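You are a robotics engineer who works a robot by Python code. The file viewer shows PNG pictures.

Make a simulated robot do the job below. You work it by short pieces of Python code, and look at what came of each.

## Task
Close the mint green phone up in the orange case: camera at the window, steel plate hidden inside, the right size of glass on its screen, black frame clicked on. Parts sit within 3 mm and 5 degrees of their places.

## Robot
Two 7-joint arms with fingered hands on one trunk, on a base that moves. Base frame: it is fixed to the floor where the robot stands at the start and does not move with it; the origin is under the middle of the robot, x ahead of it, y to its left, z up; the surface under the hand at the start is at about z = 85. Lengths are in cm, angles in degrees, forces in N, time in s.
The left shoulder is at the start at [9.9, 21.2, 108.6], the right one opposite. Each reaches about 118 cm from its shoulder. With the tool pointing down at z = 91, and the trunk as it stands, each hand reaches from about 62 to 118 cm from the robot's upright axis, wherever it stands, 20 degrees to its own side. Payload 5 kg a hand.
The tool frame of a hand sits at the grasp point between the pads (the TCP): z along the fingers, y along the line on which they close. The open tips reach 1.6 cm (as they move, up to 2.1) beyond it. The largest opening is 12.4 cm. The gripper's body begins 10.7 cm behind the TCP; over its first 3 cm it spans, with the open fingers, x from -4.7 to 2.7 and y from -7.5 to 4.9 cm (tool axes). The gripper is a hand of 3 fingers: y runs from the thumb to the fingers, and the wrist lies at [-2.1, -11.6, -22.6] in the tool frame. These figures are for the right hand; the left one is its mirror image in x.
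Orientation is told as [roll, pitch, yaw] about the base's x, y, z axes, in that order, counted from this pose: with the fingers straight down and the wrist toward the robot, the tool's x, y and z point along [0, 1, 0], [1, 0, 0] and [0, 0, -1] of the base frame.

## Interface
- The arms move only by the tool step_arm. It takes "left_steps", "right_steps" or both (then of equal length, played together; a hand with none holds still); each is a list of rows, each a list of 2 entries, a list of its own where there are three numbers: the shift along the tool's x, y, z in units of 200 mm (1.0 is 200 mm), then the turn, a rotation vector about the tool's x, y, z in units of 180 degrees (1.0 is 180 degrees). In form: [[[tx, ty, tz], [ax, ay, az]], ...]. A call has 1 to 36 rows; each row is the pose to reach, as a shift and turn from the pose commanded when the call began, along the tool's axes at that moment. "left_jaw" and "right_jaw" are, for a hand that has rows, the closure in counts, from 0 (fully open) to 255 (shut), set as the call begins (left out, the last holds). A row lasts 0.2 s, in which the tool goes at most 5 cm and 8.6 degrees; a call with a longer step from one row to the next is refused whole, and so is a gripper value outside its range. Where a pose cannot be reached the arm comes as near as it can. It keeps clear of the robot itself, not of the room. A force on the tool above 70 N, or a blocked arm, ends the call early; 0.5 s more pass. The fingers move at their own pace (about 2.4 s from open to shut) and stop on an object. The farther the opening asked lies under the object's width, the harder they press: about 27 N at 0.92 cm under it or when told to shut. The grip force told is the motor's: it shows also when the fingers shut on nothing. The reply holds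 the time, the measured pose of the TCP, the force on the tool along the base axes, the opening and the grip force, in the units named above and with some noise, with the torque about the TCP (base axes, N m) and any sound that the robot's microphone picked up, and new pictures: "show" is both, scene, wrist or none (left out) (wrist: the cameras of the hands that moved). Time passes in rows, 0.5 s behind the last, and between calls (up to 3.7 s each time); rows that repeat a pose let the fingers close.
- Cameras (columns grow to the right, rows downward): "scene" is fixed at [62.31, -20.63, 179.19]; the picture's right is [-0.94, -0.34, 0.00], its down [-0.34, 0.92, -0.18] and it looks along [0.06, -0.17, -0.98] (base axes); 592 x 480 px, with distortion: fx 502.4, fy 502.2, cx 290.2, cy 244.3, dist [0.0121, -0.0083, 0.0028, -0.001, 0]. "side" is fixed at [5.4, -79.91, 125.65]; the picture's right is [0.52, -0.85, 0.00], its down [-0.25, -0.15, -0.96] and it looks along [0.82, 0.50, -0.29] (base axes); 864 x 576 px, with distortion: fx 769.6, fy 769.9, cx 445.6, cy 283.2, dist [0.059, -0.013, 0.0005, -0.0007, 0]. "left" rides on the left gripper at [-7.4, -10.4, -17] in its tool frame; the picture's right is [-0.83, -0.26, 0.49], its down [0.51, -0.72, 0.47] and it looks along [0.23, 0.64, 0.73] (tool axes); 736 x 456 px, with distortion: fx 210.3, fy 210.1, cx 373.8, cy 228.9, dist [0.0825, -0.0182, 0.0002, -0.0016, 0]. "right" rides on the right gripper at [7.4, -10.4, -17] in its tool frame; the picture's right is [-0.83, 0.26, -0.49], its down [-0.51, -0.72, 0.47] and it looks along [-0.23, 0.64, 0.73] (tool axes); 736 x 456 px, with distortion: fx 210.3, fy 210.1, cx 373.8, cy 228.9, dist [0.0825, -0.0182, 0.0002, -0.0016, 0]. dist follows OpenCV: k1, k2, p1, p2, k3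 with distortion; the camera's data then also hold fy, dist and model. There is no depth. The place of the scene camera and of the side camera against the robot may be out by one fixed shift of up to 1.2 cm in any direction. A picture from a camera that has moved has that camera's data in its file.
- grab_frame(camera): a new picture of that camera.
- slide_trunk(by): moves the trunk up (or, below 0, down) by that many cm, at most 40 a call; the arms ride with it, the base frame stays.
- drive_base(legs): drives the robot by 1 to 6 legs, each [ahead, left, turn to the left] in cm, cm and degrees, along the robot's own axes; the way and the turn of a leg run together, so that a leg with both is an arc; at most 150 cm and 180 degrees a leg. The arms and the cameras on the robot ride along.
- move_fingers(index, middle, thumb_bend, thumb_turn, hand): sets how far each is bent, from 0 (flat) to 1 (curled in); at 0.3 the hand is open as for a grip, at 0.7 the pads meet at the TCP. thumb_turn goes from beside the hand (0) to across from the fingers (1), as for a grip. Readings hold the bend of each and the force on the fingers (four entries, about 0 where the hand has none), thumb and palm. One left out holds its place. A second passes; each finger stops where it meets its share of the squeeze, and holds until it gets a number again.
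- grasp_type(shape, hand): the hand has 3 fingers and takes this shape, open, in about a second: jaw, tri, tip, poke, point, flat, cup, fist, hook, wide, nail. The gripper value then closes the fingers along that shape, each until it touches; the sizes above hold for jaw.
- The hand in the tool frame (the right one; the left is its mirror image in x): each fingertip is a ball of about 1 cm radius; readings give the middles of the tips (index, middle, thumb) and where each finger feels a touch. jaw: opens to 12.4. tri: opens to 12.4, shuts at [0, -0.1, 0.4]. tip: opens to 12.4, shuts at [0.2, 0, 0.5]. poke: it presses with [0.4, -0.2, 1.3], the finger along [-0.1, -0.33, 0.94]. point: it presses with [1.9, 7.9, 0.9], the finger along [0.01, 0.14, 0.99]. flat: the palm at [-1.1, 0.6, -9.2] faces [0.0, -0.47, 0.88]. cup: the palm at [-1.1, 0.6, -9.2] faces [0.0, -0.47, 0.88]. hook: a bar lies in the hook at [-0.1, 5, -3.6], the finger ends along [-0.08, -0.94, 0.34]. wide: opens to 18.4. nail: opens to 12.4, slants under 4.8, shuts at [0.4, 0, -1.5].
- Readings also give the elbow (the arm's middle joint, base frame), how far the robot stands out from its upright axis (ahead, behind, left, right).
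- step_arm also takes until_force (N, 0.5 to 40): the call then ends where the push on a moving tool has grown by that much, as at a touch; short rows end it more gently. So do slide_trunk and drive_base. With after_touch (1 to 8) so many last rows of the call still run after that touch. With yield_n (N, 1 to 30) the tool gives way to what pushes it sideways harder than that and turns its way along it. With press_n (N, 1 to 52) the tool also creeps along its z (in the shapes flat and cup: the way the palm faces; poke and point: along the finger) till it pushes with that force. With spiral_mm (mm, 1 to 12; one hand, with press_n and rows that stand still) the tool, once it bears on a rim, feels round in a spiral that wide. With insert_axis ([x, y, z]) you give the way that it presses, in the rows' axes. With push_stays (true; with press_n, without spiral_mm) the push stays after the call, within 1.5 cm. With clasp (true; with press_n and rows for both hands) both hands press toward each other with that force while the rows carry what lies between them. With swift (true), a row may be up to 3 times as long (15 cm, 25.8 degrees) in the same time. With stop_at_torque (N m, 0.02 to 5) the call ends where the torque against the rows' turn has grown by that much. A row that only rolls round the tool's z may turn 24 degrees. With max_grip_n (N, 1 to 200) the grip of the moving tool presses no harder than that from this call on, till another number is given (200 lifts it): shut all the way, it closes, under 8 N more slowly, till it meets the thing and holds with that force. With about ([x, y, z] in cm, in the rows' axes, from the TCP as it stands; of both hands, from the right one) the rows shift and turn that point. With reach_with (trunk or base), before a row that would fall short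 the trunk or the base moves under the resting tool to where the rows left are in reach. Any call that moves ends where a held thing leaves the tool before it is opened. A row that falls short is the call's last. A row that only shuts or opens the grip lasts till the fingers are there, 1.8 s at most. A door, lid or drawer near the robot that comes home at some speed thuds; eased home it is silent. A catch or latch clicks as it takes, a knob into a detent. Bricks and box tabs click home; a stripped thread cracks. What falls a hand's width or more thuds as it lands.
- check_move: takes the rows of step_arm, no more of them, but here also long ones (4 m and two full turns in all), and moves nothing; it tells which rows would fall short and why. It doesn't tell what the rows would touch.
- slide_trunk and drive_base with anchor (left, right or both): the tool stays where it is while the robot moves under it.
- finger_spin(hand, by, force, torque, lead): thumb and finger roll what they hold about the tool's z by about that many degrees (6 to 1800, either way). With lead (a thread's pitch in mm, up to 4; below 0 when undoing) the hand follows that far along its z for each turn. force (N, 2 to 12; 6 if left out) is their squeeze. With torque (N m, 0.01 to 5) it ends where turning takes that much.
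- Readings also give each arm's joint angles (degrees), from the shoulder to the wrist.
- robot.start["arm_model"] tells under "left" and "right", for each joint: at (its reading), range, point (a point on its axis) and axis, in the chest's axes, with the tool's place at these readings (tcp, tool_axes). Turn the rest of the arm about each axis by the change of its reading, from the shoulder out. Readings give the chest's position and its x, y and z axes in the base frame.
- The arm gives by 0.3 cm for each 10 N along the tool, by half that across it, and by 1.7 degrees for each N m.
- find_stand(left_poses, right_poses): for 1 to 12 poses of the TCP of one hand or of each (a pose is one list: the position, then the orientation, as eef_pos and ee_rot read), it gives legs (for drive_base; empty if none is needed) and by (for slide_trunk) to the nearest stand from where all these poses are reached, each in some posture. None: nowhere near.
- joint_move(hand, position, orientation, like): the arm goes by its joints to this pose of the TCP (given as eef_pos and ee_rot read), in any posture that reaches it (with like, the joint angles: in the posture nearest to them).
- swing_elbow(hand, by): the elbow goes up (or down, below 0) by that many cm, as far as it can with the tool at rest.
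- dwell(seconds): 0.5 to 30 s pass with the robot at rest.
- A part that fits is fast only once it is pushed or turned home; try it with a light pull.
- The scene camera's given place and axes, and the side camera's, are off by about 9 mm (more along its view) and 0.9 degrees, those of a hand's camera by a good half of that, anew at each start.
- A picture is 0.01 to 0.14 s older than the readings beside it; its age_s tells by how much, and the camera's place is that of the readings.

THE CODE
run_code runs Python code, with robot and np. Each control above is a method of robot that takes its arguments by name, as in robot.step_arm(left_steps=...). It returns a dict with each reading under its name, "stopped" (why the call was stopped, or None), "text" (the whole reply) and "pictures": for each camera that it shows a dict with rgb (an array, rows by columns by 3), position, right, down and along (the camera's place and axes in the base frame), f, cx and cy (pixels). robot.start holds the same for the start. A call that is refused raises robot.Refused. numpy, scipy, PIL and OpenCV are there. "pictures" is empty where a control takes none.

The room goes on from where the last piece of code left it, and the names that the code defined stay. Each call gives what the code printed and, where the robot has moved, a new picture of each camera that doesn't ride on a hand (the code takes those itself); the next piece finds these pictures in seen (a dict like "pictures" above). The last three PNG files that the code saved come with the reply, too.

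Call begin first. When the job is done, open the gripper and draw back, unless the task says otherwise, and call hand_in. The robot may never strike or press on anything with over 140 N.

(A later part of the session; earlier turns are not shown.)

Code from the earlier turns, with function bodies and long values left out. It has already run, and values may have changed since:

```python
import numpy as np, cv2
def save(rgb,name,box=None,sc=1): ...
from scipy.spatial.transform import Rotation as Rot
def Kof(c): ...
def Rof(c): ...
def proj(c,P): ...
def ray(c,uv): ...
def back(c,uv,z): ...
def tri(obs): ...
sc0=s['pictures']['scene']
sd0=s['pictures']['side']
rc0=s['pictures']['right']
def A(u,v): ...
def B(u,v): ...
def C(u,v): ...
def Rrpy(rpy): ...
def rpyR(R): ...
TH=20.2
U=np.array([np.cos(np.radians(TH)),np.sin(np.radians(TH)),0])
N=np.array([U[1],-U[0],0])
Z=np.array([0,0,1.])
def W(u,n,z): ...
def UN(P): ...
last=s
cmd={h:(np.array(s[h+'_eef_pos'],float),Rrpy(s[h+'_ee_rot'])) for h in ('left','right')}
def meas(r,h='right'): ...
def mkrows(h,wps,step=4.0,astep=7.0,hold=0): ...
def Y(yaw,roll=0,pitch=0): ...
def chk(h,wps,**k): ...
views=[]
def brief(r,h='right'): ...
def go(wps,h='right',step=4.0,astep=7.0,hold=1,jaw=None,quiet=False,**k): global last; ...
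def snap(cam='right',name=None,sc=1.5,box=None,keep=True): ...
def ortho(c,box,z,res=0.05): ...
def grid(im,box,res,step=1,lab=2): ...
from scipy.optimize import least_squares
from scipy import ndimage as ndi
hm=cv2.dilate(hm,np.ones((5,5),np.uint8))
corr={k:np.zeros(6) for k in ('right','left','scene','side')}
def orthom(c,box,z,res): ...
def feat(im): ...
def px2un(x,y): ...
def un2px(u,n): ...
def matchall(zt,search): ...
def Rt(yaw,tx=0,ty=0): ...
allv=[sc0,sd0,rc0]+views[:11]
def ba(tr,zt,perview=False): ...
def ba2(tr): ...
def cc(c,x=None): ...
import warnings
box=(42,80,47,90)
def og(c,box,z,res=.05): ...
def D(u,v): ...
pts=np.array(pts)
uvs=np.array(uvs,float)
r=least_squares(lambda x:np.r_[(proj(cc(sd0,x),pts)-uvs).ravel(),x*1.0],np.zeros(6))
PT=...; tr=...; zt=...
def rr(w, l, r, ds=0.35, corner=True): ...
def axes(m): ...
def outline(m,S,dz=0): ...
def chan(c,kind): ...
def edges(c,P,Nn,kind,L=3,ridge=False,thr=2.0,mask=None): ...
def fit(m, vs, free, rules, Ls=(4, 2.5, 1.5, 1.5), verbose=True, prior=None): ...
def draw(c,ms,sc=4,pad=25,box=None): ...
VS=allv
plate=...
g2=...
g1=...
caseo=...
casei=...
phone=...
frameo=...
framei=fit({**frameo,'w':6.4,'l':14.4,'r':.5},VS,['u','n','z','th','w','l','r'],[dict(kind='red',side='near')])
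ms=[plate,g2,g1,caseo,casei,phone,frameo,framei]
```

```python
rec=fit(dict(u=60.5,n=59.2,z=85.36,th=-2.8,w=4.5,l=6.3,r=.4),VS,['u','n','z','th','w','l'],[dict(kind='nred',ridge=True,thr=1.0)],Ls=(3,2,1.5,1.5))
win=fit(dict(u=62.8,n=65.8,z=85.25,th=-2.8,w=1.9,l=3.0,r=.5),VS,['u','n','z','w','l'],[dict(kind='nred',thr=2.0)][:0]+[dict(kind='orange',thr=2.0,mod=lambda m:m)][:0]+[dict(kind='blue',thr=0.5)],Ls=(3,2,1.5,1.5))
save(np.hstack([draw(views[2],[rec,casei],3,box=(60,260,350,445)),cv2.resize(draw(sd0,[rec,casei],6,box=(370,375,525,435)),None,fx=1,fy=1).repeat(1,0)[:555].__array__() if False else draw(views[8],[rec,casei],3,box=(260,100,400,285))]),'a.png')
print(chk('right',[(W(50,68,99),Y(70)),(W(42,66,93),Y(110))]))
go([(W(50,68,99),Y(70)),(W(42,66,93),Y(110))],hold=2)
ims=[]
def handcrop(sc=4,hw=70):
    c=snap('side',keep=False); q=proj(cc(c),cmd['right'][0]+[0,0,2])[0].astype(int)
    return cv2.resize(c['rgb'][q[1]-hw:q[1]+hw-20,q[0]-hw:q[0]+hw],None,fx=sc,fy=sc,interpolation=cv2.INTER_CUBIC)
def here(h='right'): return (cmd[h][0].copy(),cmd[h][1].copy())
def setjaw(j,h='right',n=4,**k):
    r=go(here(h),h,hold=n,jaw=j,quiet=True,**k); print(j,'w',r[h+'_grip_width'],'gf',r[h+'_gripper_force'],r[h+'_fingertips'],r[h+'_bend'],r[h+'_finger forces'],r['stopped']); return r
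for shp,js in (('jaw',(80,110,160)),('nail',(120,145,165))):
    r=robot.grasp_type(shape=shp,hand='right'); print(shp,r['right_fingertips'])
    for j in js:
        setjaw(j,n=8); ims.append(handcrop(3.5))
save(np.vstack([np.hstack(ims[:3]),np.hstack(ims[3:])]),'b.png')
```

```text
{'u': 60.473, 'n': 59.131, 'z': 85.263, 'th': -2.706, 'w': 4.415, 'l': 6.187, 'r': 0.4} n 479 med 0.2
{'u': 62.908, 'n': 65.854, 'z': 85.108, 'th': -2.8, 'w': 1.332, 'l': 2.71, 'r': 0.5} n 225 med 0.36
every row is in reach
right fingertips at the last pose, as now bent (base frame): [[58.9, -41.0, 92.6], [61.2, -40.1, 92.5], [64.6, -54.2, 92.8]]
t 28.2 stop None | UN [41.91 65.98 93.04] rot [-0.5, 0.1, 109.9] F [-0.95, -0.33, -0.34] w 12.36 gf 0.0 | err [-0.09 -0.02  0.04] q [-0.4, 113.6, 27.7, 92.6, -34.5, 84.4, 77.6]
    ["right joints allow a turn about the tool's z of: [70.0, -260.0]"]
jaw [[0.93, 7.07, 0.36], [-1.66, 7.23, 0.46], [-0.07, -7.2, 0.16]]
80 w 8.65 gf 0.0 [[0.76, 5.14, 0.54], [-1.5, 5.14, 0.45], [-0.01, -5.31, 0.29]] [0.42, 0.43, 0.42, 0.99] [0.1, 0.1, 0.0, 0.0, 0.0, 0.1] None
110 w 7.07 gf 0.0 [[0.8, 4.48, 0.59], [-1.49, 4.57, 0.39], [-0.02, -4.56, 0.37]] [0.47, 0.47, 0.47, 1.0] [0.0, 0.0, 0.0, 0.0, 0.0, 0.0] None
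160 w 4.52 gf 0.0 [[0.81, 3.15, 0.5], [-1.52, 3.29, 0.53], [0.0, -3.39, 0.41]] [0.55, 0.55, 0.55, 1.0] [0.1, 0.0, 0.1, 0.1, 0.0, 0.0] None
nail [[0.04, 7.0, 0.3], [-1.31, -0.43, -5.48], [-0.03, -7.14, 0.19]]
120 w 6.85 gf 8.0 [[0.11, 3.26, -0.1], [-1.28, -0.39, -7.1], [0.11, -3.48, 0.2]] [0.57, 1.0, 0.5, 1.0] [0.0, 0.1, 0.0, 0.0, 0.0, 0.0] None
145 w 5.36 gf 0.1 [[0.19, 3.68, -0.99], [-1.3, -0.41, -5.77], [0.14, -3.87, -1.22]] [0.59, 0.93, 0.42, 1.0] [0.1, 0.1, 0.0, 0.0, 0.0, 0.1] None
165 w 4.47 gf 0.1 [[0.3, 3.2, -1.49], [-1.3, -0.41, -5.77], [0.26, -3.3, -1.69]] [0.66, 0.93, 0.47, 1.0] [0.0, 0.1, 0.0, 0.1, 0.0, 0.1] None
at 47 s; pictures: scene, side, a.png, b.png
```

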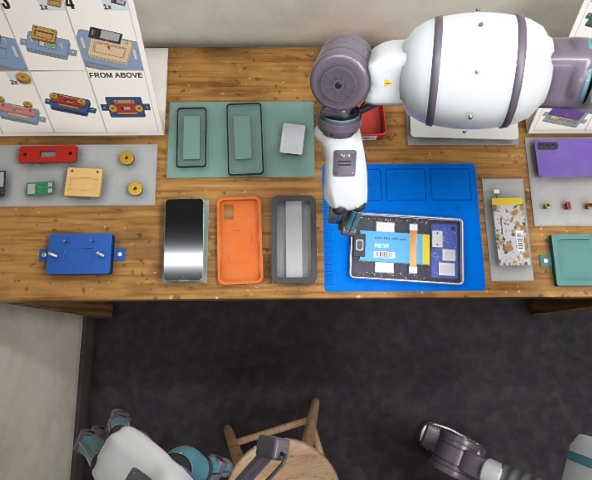

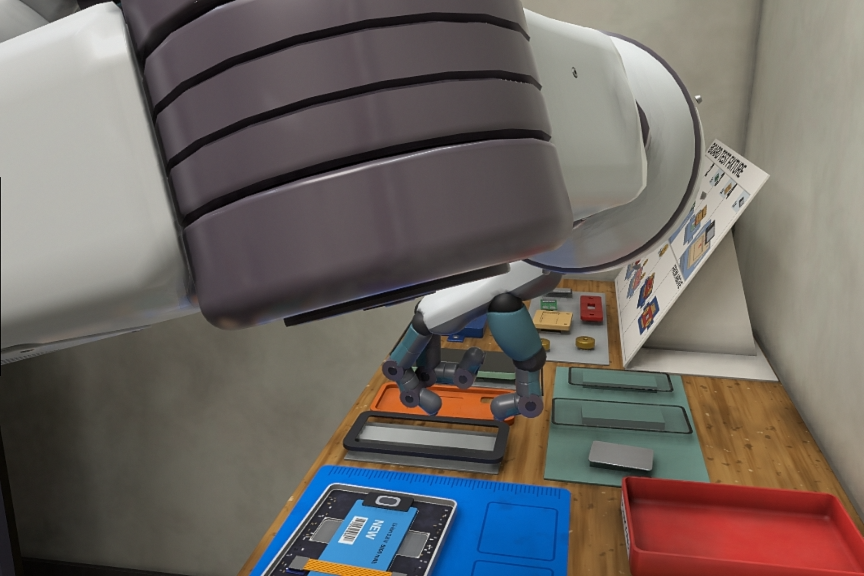

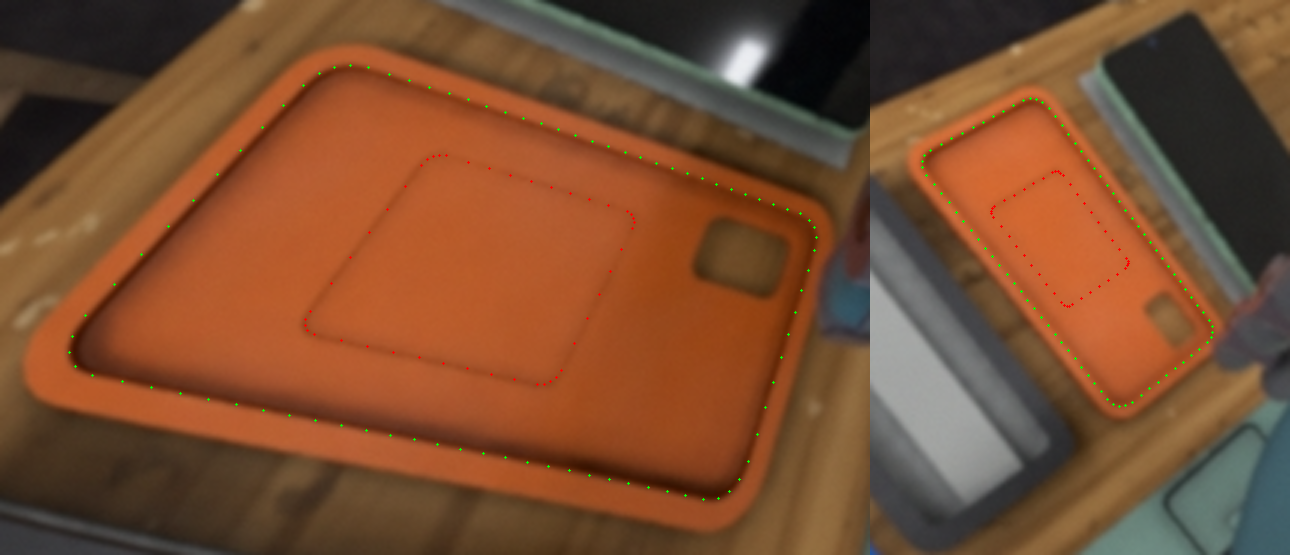

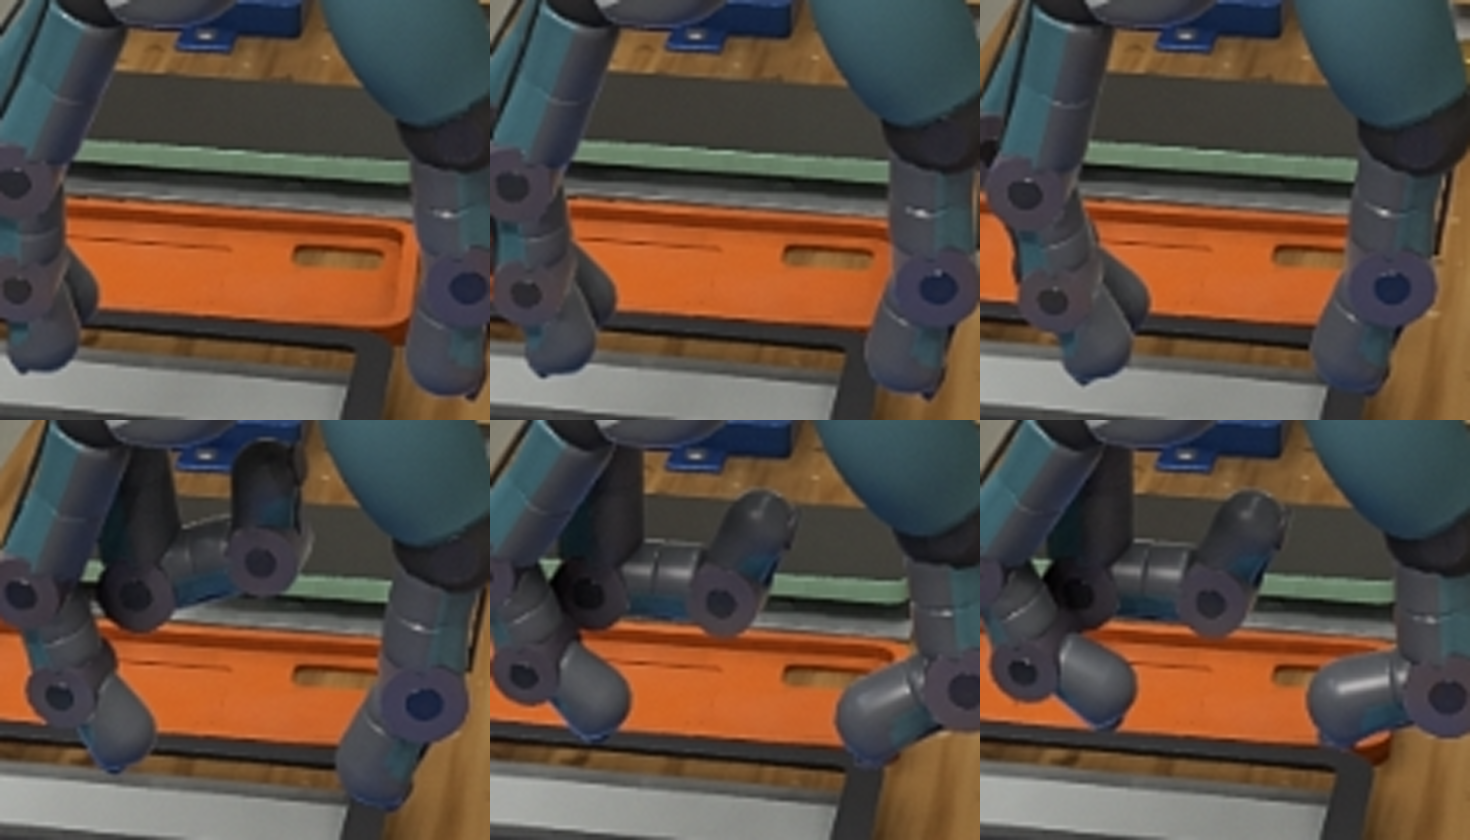

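```python
robot.grasp_type(shape='jaw',hand='right')
RES=0.06; BOX=(22,100,47,94)
def footprint_mask(c,prisms,shape):
    m=np.zeros(shape,np.uint8); C_=cc(c)
    for mm in prisms:
        S=rr(mm['w']+.3,mm['l']+.3,mm['r']); mm={**mm,'w':mm['w']+.3,'l':mm['l']+.3}
        P=outline(mm,S)[0]; d=P-C_['position']; Pg=C_['position']+d*((zt-C_['position'][2])/d[:,2])[:,None]
        a=UN(np.vstack([P,Pg])); x,y=un2px(a[:,0],a[:,1])
        cv2.fillConvexPoly(m,cv2.convexHull(np.c_[x,y].astype(np.int32)),1)
    return m>0
others=[dict(u=37.5,n=87,z=88,th=0,w=13.5,l=20,r=.3),dict(u=28,n=59,z=86.3,th=0,w=24,l=14.5,r=.3),dict(u=91,n=58,z=87.5,th=0,w=17,l=9,r=.3),dict(u=97,n=90,z=95,th=0,w=42,l=19,r=.3),dict(u=95,n=73.3,z=86.2,th=0,w=30,l=11,r=.3),dict(u=15,n=85,z=86.5,th=0,w=28,l=16,r=.3),dict(u=60,n=39.5,z=85.13,th=-.35,w=120,l=20,r=.3)]
prisms=[plate,g2,g1,caseo,{**phone,'w':7.3,'l':15.7},frameo]+others
acc=0;wsum=0
for c in allv:
    C_=cc(c); im,ok=orthom(C_,BOX,zt,RES); ok=ok&~footprint_mask(c,prisms,ok.shape)
    l=cv2.GaussianBlur(np.log(im.astype(np.float32)+12),(0,0),1.0); okf=ok.astype(np.float32)[...,None]
    f=l-cv2.GaussianBlur(l*okf,(0,0),12)/(cv2.GaussianBlur(okf,(0,0),12)[...,None]+1e-6)
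    yy,xx=np.mgrid[:ok.shape[0],:ok.shape[1]]; uu,nn=px2un(xx,yy); P=uu[...,None]*U+nn[...,None]*N+zt*Z
    d=P-C_['position']; dist=np.linalg.norm(d,axis=2); gs=dist/C_['f']/(np.abs(d[...,2])/dist)*((d@C_['along'])/dist)
    w=cv2.erode(ok.astype(np.uint8),np.ones((5,5)))/gs**4
    acc=acc+f*w[...,None]; wsum=wsum+w
MOS=(acc/(wsum[...,None]+1e-9)).astype(np.float32); MOK=(wsum>0)
save(np.clip(128+MOS*300,0,255).astype(np.uint8),'a.png')
fm=cv2.erode(MOK.astype(np.uint8),np.ones((25,25),np.uint8),borderValue=0)
FP=cv2.goodFeaturesToTrack(MOS.mean(2),400,0.002,12,mask=fm,blockSize=11).reshape(-1,2).astype(int); print(len(FP))
def register(c,searches=(8,3),sig=(.1,.15),verbose=True):
    if 'e' not in c or np.isscalar(c['e']): c['e']=np.zeros(6)
    for search in searches:
        C_=cc(c); im,ok=orthom(C_,BOX,zt,RES); l=cv2.GaussianBlur(np.log(im.astype(np.float32)+12),(0,0),1.0); F=l-cv2.GaussianBlur(l,(0,0),12)
        hw=12;S=hw+search;Ps=[];uv=[]
        for x,y in FP:
            if x<S or y<S or x>=ok.shape[1]-S or y>=ok.shape[0]-S or not ok[y-hw:y+hw+1,x-hw:x+hw+1].all(): continue
            r=cv2.matchTemplate(F[y-S:y+S+1,x-S:x+S+1],MOS[y-hw:y+hw+1,x-hw:x+hw+1],cv2.TM_CCOEFF_NORMED); _,mx,_,(a,b)=cv2.minMaxLoc(r)
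            if mx<0.75 or a in(0,2*search) or b in(0,2*search): continue
            g=np.array([r[b,a+1]-r[b,a-1],r[b+1,a]-r[b-1,a]])/2; h=(r[b+1,a+1]+r[b-1,a-1]-r[b+1,a-1]-r[b-1,a+1])/4
            Hh=np.array([[r[b,a+1]-2*mx+r[b,a-1],h],[h,r[b+1,a]-2*mx+r[b-1,a]]])
            if np.linalg.eigvalsh(Hh).max()>-0.005: continue
            d=-np.linalg.solve(Hh,g); Ps.append(W(*px2un(x,y),zt)); uv.append(proj(C_,W(*px2un(x+a-search+d[0],y+b-search+d[1]),zt))[0])
        if len(Ps)<5: print('too few',len(Ps)); return c
        Ps=np.array(Ps);uv=np.array(uv)
        def f(e):
            o=(proj(cc(c,corr[c['cam']]+e),Ps)-uv).ravel(); o=np.sign(o)*np.sqrt(0.3**2*np.log1p((o/0.3)**2))
            return np.r_[o,e*0.2/np.repeat(sig,3)]
        r=least_squares(f,c['e']); c['e']=r.x
    if c['cam']=='right':
        p,R=meas(c['state']) if 'state' in c else (None,None)
        if p is not None:
            a,b=cc(c,corr['right']),cc(c); dR=Rof(b).T@Rof(a); c['tcp']=b['position']+dR@(p-a['position']); c['R']=dR@R
    if verbose: print('reg n',len(Ps),'med',np.round(np.median(np.abs(r.fun[:-6])),2),'e',c['e'],('tcp %s dtcp %s rot %s'%(UN(c['tcp']),UN(c['tcp']-p),rpyR(c['R'])) if 'tcp' in c else ''))
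    return c
for v in views[:11]:
    v2={k:x for k,x in v.items() if k!='e'}; register(v2); print('     ba',v['e'])
def yawof(m): return TH-m['th']
print(chk('right',[(W(45,68,96),Y(70)),(W(50.7,80.5,94),Y(yawof(plate))),(W(50.7,80.5,86.8),Y(yawof(plate))),(W(50.7,80.5,92),Y(yawof(plate))),(W(60.5,59.1,92),Y(23)),(W(60.5,59.1,87),Y(23))]))
```

```text
400
reg n 75 med 0.2 e [-0.02 -0.05 -0.19 -0.05 -0.07 -0.  ] tcp [54.82 61.82 98.26] dtcp [-0.07 -0.07  0.17] rot [ 0.17 -0.18 19.79]
     ba [-0.02 -0.02 -0.17 -0.08 -0.08  0.02]
reg n 42 med 0.11 e [ 0.04 -0.02  0.07  0.1   0.05 -0.08] tcp [59.92 66.1  94.77] dtcp [ 0.04  0.04 -0.05] rot [ 0.26 -0.01 19.72]
     ba [-0.01  0.02  0.09  0.04 -0.03 -0.05]
reg n 47 med 0.1 e [ 0.08  0.02 -0.06 -0.08  0.01  0.03] tcp [69.03 67.03 94.03] dtcp [-0.01  0.05  0.08] rot [ 0.21 -0.15 19.87]
     ba [ 0.06 -0.04 -0.03  0.02 -0.01  0.04]
reg n 63 med 0.13 e [ 0.06  0.05 -0.01 -0.15  0.05 -0.03] tcp [62.96 84.2  96.  ] dtcp [0.01 0.03 0.02] rot [ 0.1  -0.21 19.97]
     ba [ 0.09  0.02  0.01 -0.09  0.1  -0.04]
reg n 79 med 0.17 e [-0.04  0.08 -0.09  0.03  0.    0.09] tcp [57.87 72.11 96.11] dtcp [-0.12  0.06  0.01] rot [-0.16  0.05 50.15]
     ba [-0.09  0.07 -0.11  0.05 -0.02  0.11]
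reg n 61 med 0.12 e [-0.01  0.08 -0.04 -0.17 -0.09 -0.03] tcp [55.98 62.13 96.05] dtcp [0.01 0.04 0.03] rot [-0.01  0.01 80.12]
     ba [ 0.03  0.01  0.01 -0.02 -0.02 -0.05]
reg n 62 med 0.12 e [-0.07  0.04  0.07 -0.06 -0.07  0.05] tcp [56.8  55.85 95.07] dtcp [-0.01 -0.02 -0.08] rot [ -0.27  -0.27 110.14]
     ba [ 0.02  0.04  0.11 -0.01  0.03  0.02]
reg n 103 med 0.19 e [-0.2   0.04  0.07  0.1  -0.16 -0.04] tcp [51.88 56.16 95.89] dtcp [-0.02  0.09 -0.15] rot [ -0.31  -0.1  149.84]
     ba [-0.07  0.04  0.05  0.15 -0.03 -0.06]
reg n 124 med 0.15 e [-0.08  0.04  0.01 -0.04 -0.15  0.01] tcp [54.92 71.89 98.99] dtcp [-0.03  0.01 -0.02] rot [-0.23 25.   45.05]
     ba [-0.01  0.    0.02  0.02 -0.06  0.01]
reg n 44 med 0.14 e [ 0.04  0.02 -0.01 -0.09  0.17  0.06] tcp [57.95 71.93 98.99] dtcp [-0.01 -0.02  0.01] rot [25.11 -0.15 44.86]
     ba [-0.03 -0.02  0.01 -0.04  0.07  0.08]
reg n 40 med 0.11 e [ 0.07 -0.04 -0.03 -0.07 -0.03 -0.01] tcp [58.06 69.96 99.11] dtcp [ 0.02 -0.02  0.1 ] rot [-20.51 -14.87  47.84]
     ba [ 0.04 -0.04  0.02 -0.06 -0.05  0.05]
every row is in reach
right fingertips at the last pose, as now bent (base frame): [[83.3, -31.0, 86.6], [84.2, -33.1, 86.5], [70.5, -37.4, 86.8]]
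at 51 s; pictures: scene, side, a.png
```

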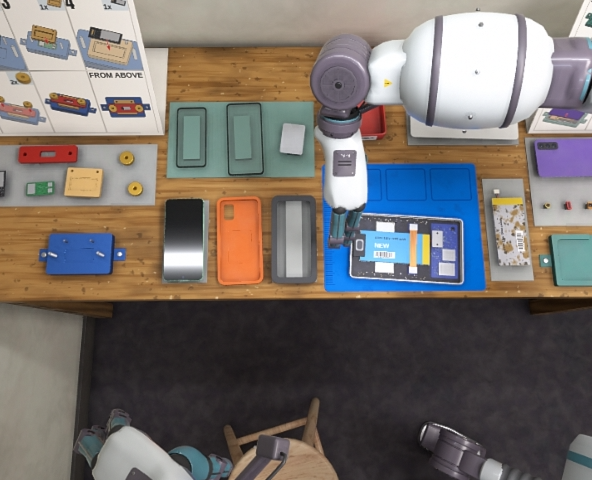

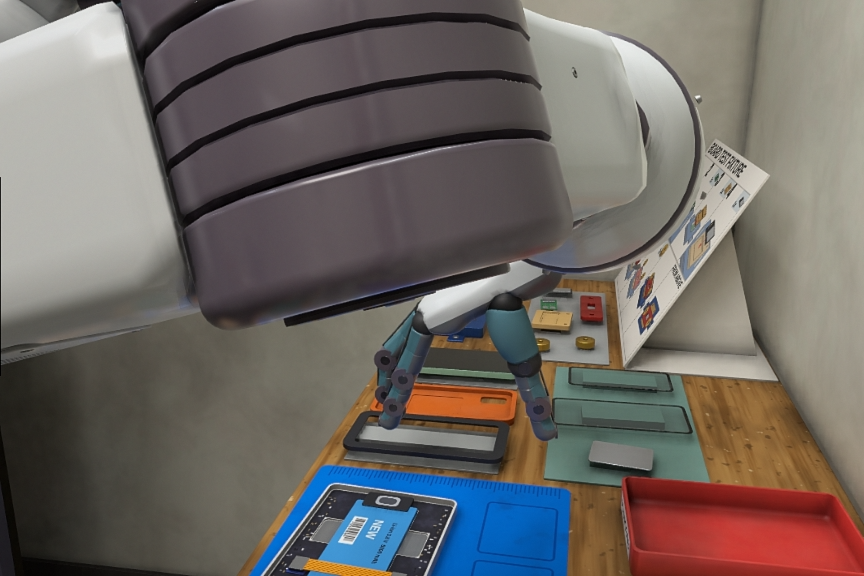

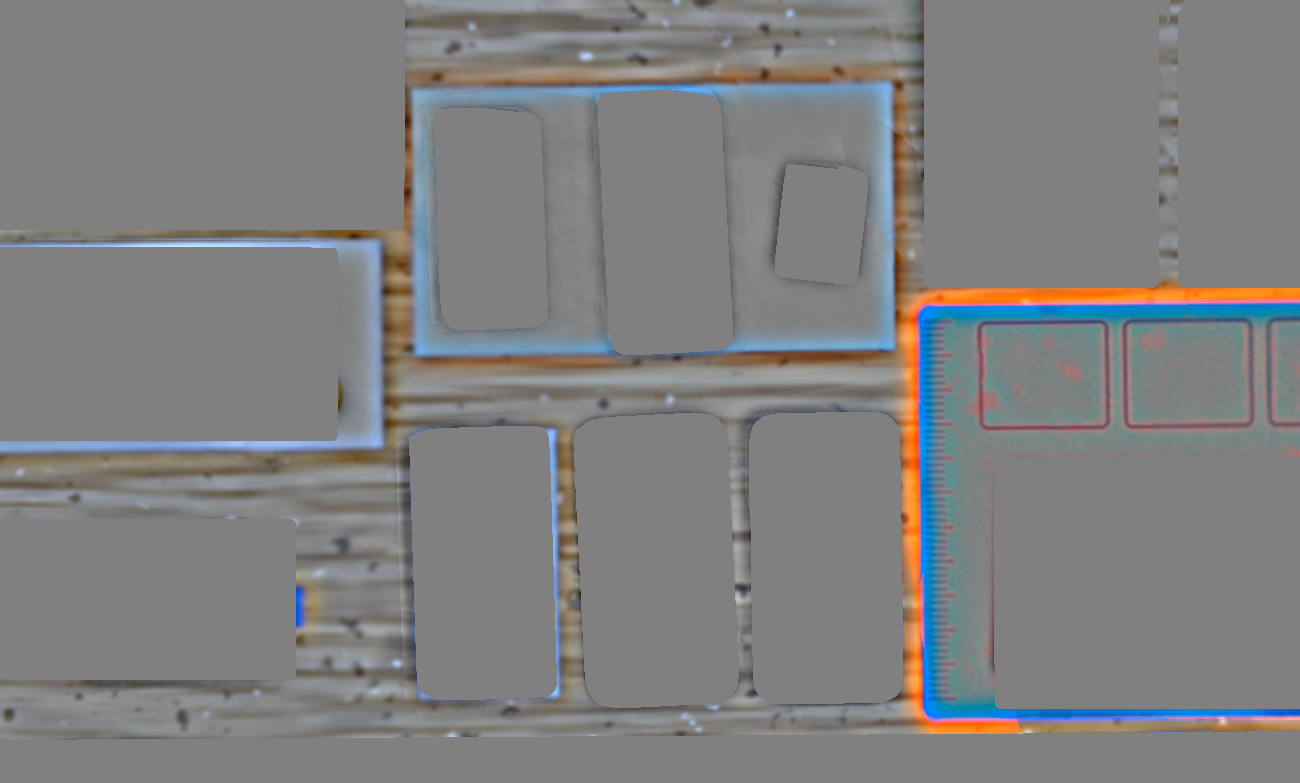

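```python
def settle(p,R,h='right',n=2,tol=0.04,**k):
    # servo the measured pose onto (p,R); cmd[h] is afterwards re-labelled as that pose
    p=np.array(p,float)
    for i in range(n):
        pm,Rm=meas(last,h); d=p-pm; dr=Rot.from_matrix(R@Rm.T)
        if np.linalg.norm(d)<tol and np.degrees(dr.magnitude())<0.2: break
        go((cmd[h][0]+d,dr.as_matrix()@cmd[h][1]),h,hold=2,quiet=True,**k)
        if last['stopped']: break
    cmd[h]=meas(last,h); brief(last,h)
def look(name='a.png',box=(200,120,520,456),sc=3.5,ms=None,cam='right',reg=True):
    c=snap(cam)
    if reg: register(c)
    if name: save(draw(c,ms or [plate],sc,box=box),name)
    return c
last=robot.dwell(seconds=0.5)
Rp=Y(yawof(plate))
go([(W(45,68,96),Y(70)),(W(50.67,80.3,93),Rp)],jaw=145,hold=2)
go((W(50.67,80.3,89.5),Rp),hold=2); settle(W(50.67,80.3,89.5),Rp)
print(last['right_fingertips'])
c=look('a.png',ms=[plate,g2]); c2=snap('side'); save(draw(c2,[plate],5,box=(540,340,720,500)),'b.png')
```

```text
t 57.3 stop None | UN [50.79 80.23 92.98] rot [0.2, -0.1, 13.6] F [0.15, -0.41, 0.14] w 5.4 gf 0.0 | err [ 0.12 -0.07 -0.02] q [13.6, 121.6, 1.8, 92.2, -47.3, 31.8, 161.2]
    ["right joints allow a turn about the tool's z of: [20.0, -350.0]"]
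t 58.4 stop None | UN [50.69 80.11 89.53] rot [0.1, -0.1, 13.6] F [0.4, 0.04, -0.27] w 5.4 gf 0.0 | err [ 0.02 -0.19  0.03] q [11.0, 123.3, -0.9, 93.1, -42.2, 26.7, 157.1]
    ["right joints allow a turn about the tool's z of: [20.0, -350.0]"]
t 59.8 stop None | UN [50.69 80.5  89.57] rot [0.0, 0.3, 13.6] F [0.3, -0.48, -0.02] w 5.4 gf 0.0 | err [0. 0. 0.] q [10.4, 123.5, -0.5, 92.4, -42.0, 27.3, 156.9]
    ["right joints allow a turn about the tool's z of: [20.0, -350.0]"]
[[0.76, 3.58, 0.44], [-1.68, 3.73, 0.46], [-0.08, -3.71, 0.35]]
reg n 68 med 0.19 e [ 0.11 -0.02 -0.02 -0.07  0.17 -0.06] tcp [50.73 80.51 89.62] dtcp [0.03 0.02 0.05] rot [ 0.18  0.32 13.67]
at 60 s; pictures: scene, side, a.png, b.png
```

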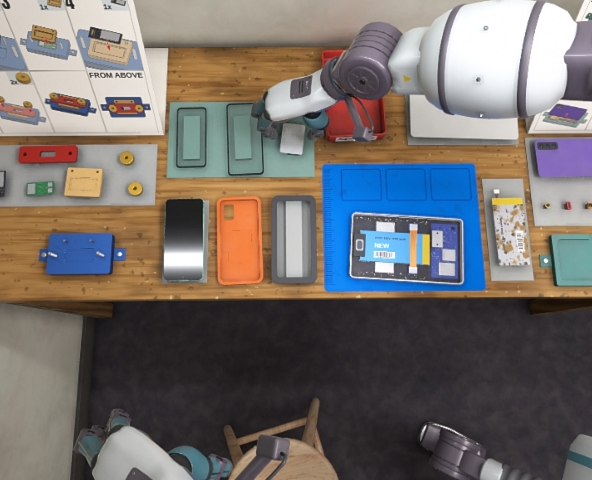

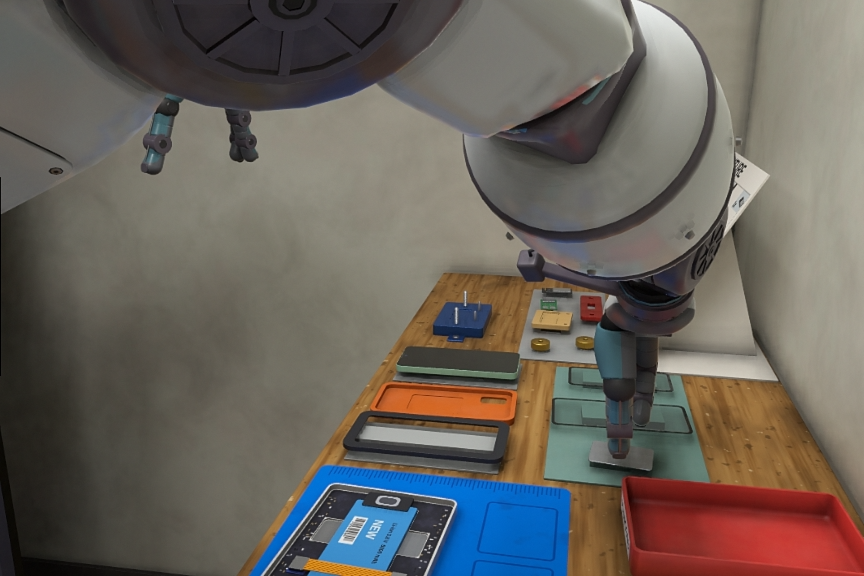

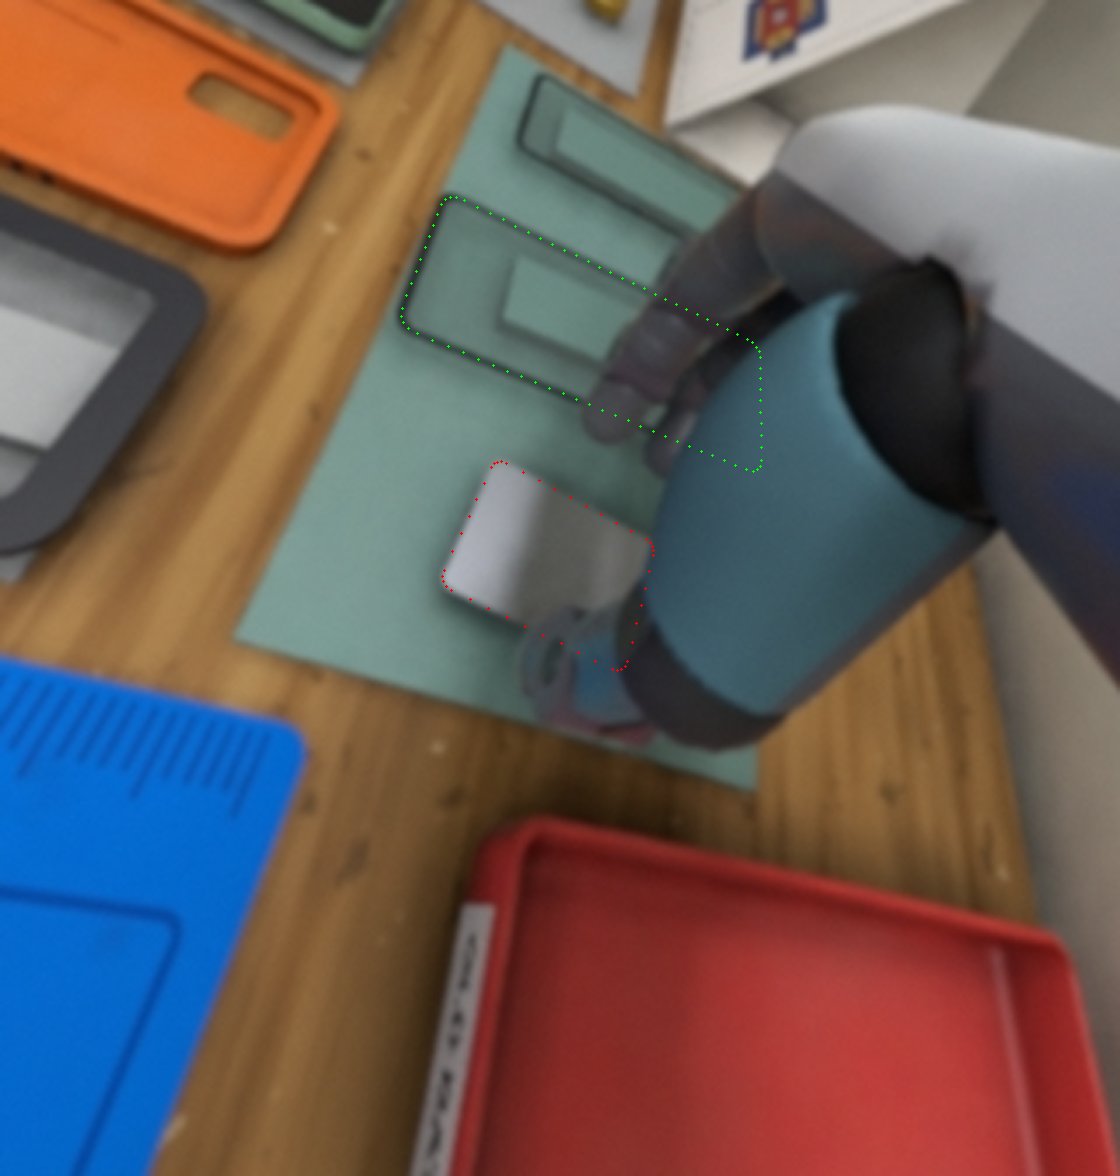

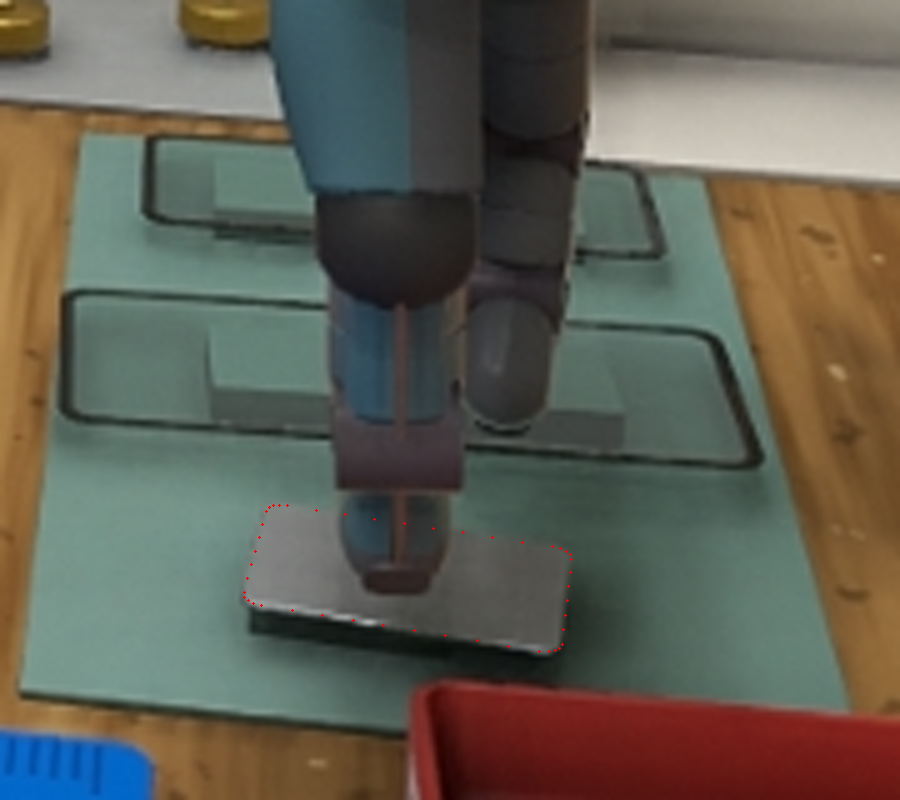

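```python
def tips(r=None,h='right'):
    r=r or last; p,R=meas(r,h); return UN(p+np.array(r[h+'_fingertips'])@R.T)
go((W(50.67,80.4,87.6),Rp),hold=2,step=1)
r=go((W(50.67,80.4,86.4),Rp),hold=0,step=0.08,until_force=2.0)
print(tips(),r['right_finger forces'],[l for l in r['text'].split('\n') if 'touch' in l])
last=robot.dwell(seconds=0.5); brief(last); print(tips(),last['right_finger forces'])
c=look('a.png',ms=[plate,g2],box=(280,180,460,360),sc=5); c2=snap('side'); save(draw(c2,[plate],5,box=(540,360,720,500)),'b.png')
```

```text
t 60.6 stop None | UN [50.65 80.32 87.41] rot [-0.5, -0.2, 13.7] F [-0.15, -0.22, -0.5] w 5.4 gf 0.0 | err [-0.02 -0.08 -0.19] q [8.9, 123.2, -0.9, 93.2, -42.4, 24.3, 156.6]
    ["right joints allow a turn about the tool's z of: [20.0, -350.0]"]
t 63.0 stop stopped in row 10 (right hand): the force on the tool changed by as much as was asked; the commanded pose now lies on the row's line, as far along as the tool got | UN [50.64 80.24 86.93] rot [-0.5, -0.2, 13.7] F [-0.3, 1.0, 0.7] w 5.41 gf 0.1 | err [-0.03 -0.16  0.53] q [8.4, 123.1, -0.9, 93.2, -42.3, 23.9, 156.4]
    ["right joints allow a turn about the tool's z of: [20.0, -350.0]", "stopped in row 10 (right hand): the force on the tool changed by as much as was asked; the commanded pose now lies on the row's line, as far along as the tool got"]
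[[54.28 79.89 86.5 ]
 [54.15 82.34 86.5 ]
 [46.94 79.9  86.57]] [0.0, 0.0, 0.1, 0.0, 0.2, 0.2] []
t 63.5 stop None | UN [50.65 80.23 86.93] rot [-0.5, -0.2, 13.7] F [-0.39, -0.71, 0.17] w 5.41 gf 0.1 | err [ 0.01 -0.01  0.  ] q [8.4, 123.1, -0.9, 93.2, -42.3, 23.9, 156.4]
[[54.29 79.89 86.5 ]
 [54.17 82.33 86.5 ]
 [46.96 79.9  86.57]] [0.0, 0.0, 0.0, 0.1, 0.2, 0.0]
reg n 55 med 0.23 e [ 0.06 -0.06 -0.04  0.04  0.25 -0.1 ] tcp [50.65 80.17 86.96] dtcp [ 0.   -0.06  0.03] rot [-0.27 -0.06 13.72]
at 64 s; pictures: scene, side, a.png, b.png
```

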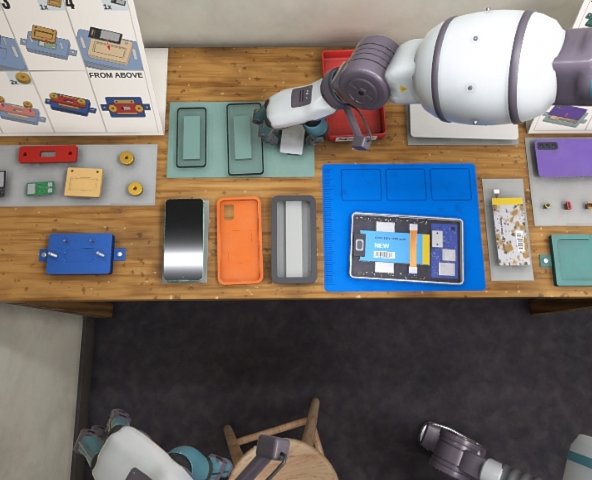

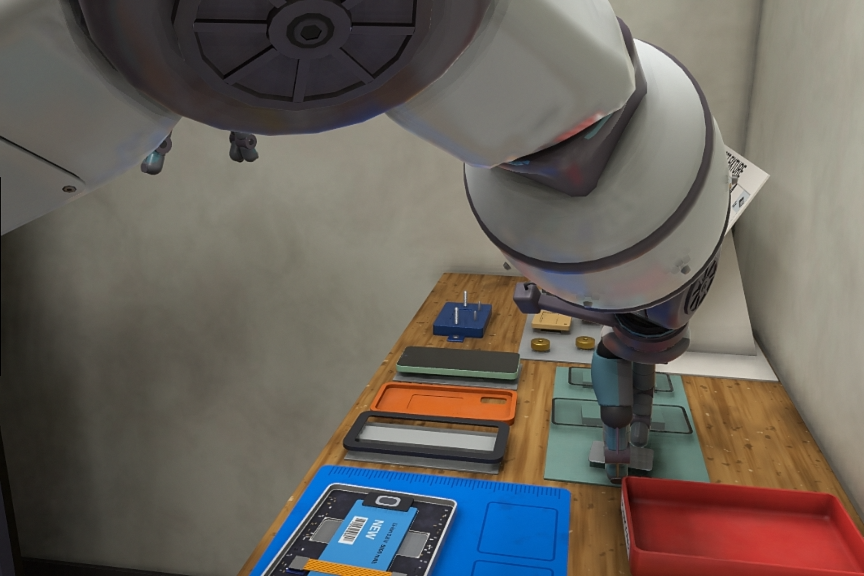

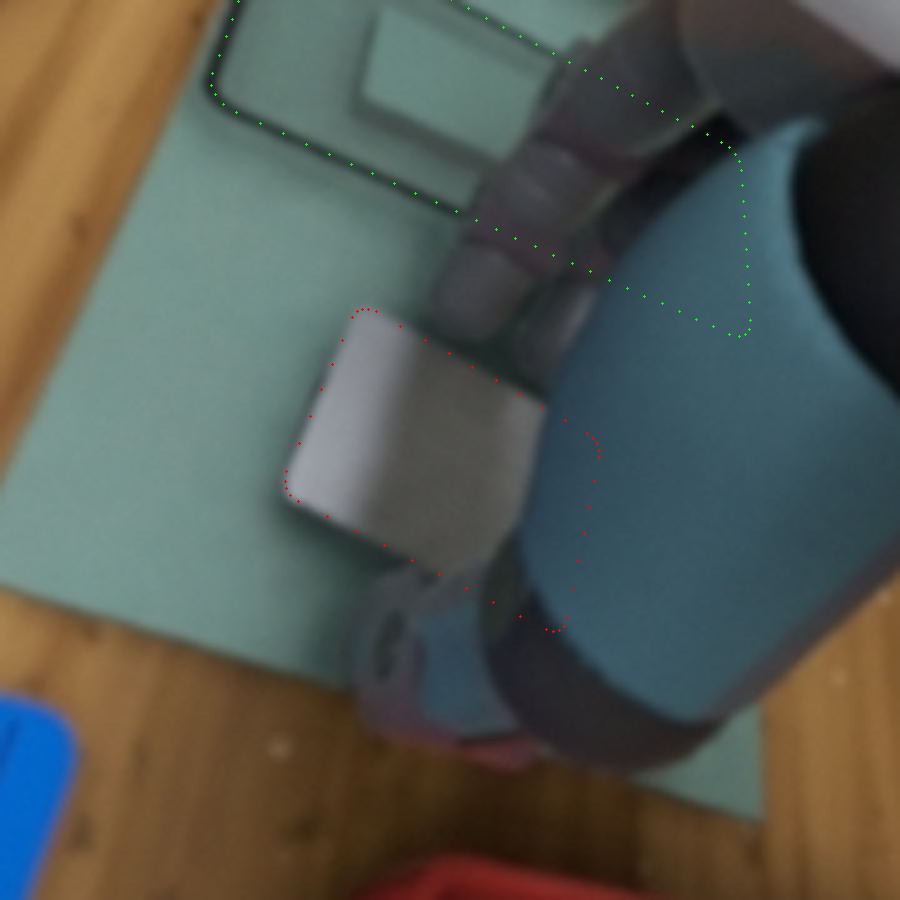

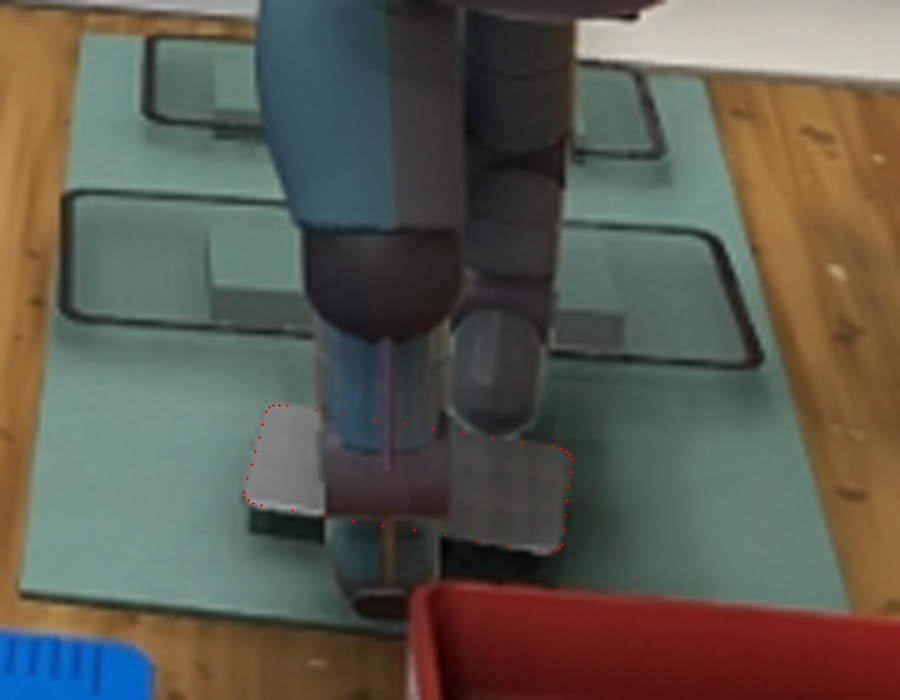

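```python
p,R=here()
r=go((p-[0,0,0.5],R),hold=0,step=0.05,until_force=3.0)
print(tips(),r['right_finger forces'])
last=robot.dwell(seconds=0.5); brief(last); print(tips(),last['right_finger forces']); print(last['text'])
```

```text
t 64.9 stop stopped in row 4 (right hand): the force on the tool changed by as much as was asked; the commanded pose now lies on the row's line, as far along as the tool got | UN [50.58 80.31 86.96] rot [-0.5, -0.2, 13.7] F [0.6, -0.5, 0.0] w 5.43 gf 0.0 | err [-0.06  0.07  0.53] q [8.5, 123.1, -1.0, 93.3, -42.2, 23.8, 156.3]
    ["right joints allow a turn about the tool's z of: [20.0, -350.0]", "stopped in row 4 (right hand): the force on the tool changed by as much as was asked; the commanded pose now lies on the row's line, as far along as the tool got"]
[[54.28 79.81 86.45]
 [54.1  82.41 86.53]
 [46.88 79.98 86.6 ]] [0.1, 0.1, 0.0, 0.0, 0.3, 0.1]
t 65.4 stop None | UN [50.65 80.34 86.92] rot [-0.5, -0.2, 13.7] F [0.11, -0.01, 0.67] w 5.29 gf 0.0 | err [ 0.08  0.03 -0.04] q [8.5, 123.2, -1.0, 93.3, -42.2, 23.9, 156.3]
[[54.36 79.84 86.41]
 [54.17 82.44 86.49]
 [46.85 79.96 86.5 ]] [0.1, 0.0, 0.0, 0.0, 1.5, 0.1]
time_s: 65.4
left_eef_pos: [71.66, -4.31, 112.94]
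left_ee_rot: [0.0, 0.0, 0.0]
left_force: [-0.4, -0.2, -0.2]
left_mean force: [-0.12, 0.06, 0.11]
left_moment: [0.0, -0.01, -0.02]
left_grip_width: 12.34
left_gripper_force: 0.0
left_shape: jaw
left_bend: [0.3, 0.3, 0.3, 0.97]
left_finger forces: [0.1, 0.0, 0.0, 0.1, 0.0, 0.0]
left_fingertips: [[-0.88, 7.12, 0.43], [1.64, 7.09, 0.52], [-0.07, -7.24, 0.19]]
left_joint angles: [126.5, 19.6, -55.7, 105.3, 58.9, -115.2, 67.9]
left_elbow: [56.14, 34.43, 110.53]
right_eef_pos: [75.28, -57.91, 86.92]
right_ee_rot: [-0.5, -0.2, 13.7]
right_force: [0.5, 0.6, 1.6]
right_mean force: [0.11, -0.01, 0.67]
right_moment: [0.0, 0.08, -0.02]
right_grip_width: 5.29
right_gripper_force: 0.0
right_shape: jaw
right_bend: [0.53, 0.53, 0.54, 1.0]
right_finger forces: [0.1, 0.0, 0.0, 0.0, 1.5, 0.1]
right_fingertips: [[0.92, 3.62, 0.51], [-1.68, 3.73, 0.46], [-0.05, -3.82, 0.41]]
right_touch: [-, -, [0.46, -4.41, 1.71]]
right_joint angles: [8.5, 123.2, -1.0, 93.3, -42.2, 23.9, 156.3]
right_elbow: [25.24, -61.45, 130.11]
trunk travel left (down, up): [-27.5, 28.8]
robot x, y, heading: [-0.07, 0.53, 0.0]
stands out: [83.8, 29.7, 43.0, 72.3]
chest position: [8.28, -0.06, 109.91]
chest axes: [[0.8075, -0.0001, -0.5899], [0.0, 1.0, -0.0001], [0.5899, 0.0001, 0.8075]]
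at 65 s; pictures: scene, side
```

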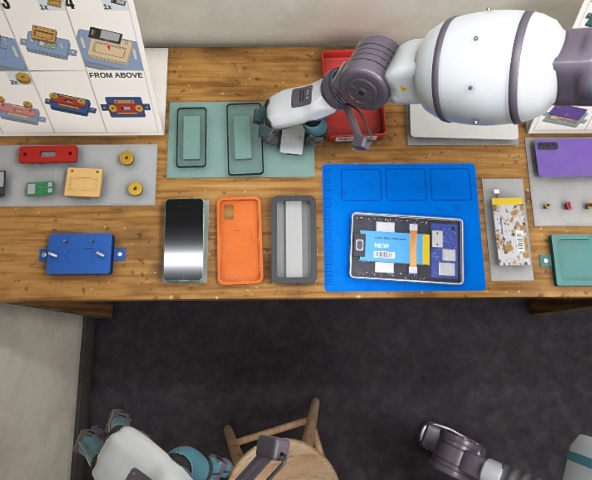

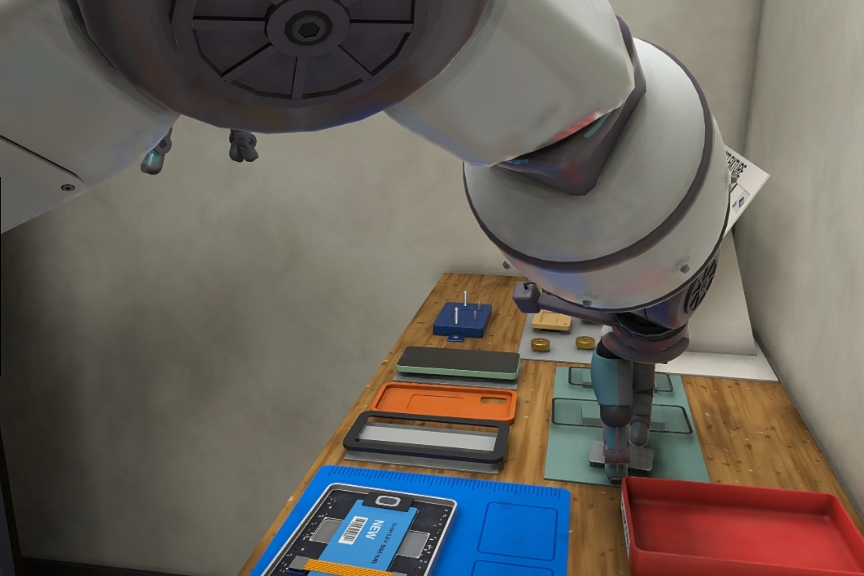

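```python
p,R=here()
go((p+[0,0,0.04],R),hold=1,quiet=True)
r=setjaw(200,n=10,max_grip_n=5); brief(r); print(tips(),r.get('right_touch'))
c=look('a.png',ms=[plate,g2],box=(280,180,460,360),sc=5); c2=snap('side'); save(draw(c2,[plate],5,box=(540,360,720,500)),'b.png')
```

```text
200 w 3.97 gf 5.4 [[0.82, 2.87, 0.42], [-1.61, 2.88, 0.41], [-0.07, -3.02, 0.31]] [0.58, 0.58, 0.57, 1.0] [3.0, 1.6, 0.1, 0.0, 4.1, 0.0] None
t 68.9 stop None | UN [50.66 80.48 87.04] rot [-0.5, -0.2, 13.7] F [0.27, -0.13, 1.75] w 3.97 gf 5.4 | err [0.09 0.17 0.04] q [8.5, 123.1, -0.9, 93.2, -42.2, 24.0, 156.2]
    ["right joints allow a turn about the tool's z of: [20.0, -350.0]"]
[[53.61 80.   86.62]
 [53.35 82.41 86.65]
 [47.66 80.22 86.72]] [[0.79, 2.21, 0.79], [-1.6, 2.14, 0.82], [-0.12, -2.25, 0.8]]
reg n 57 med 0.2 e [ 0.05  0.02 -0.12 -0.03  0.17 -0.05] tcp [50.58 80.45 87.12] dtcp [-0.08 -0.04  0.08] rot [-0.34 -0.15 13.76]
at 69 s; pictures: scene, side, a.png, b.png
```

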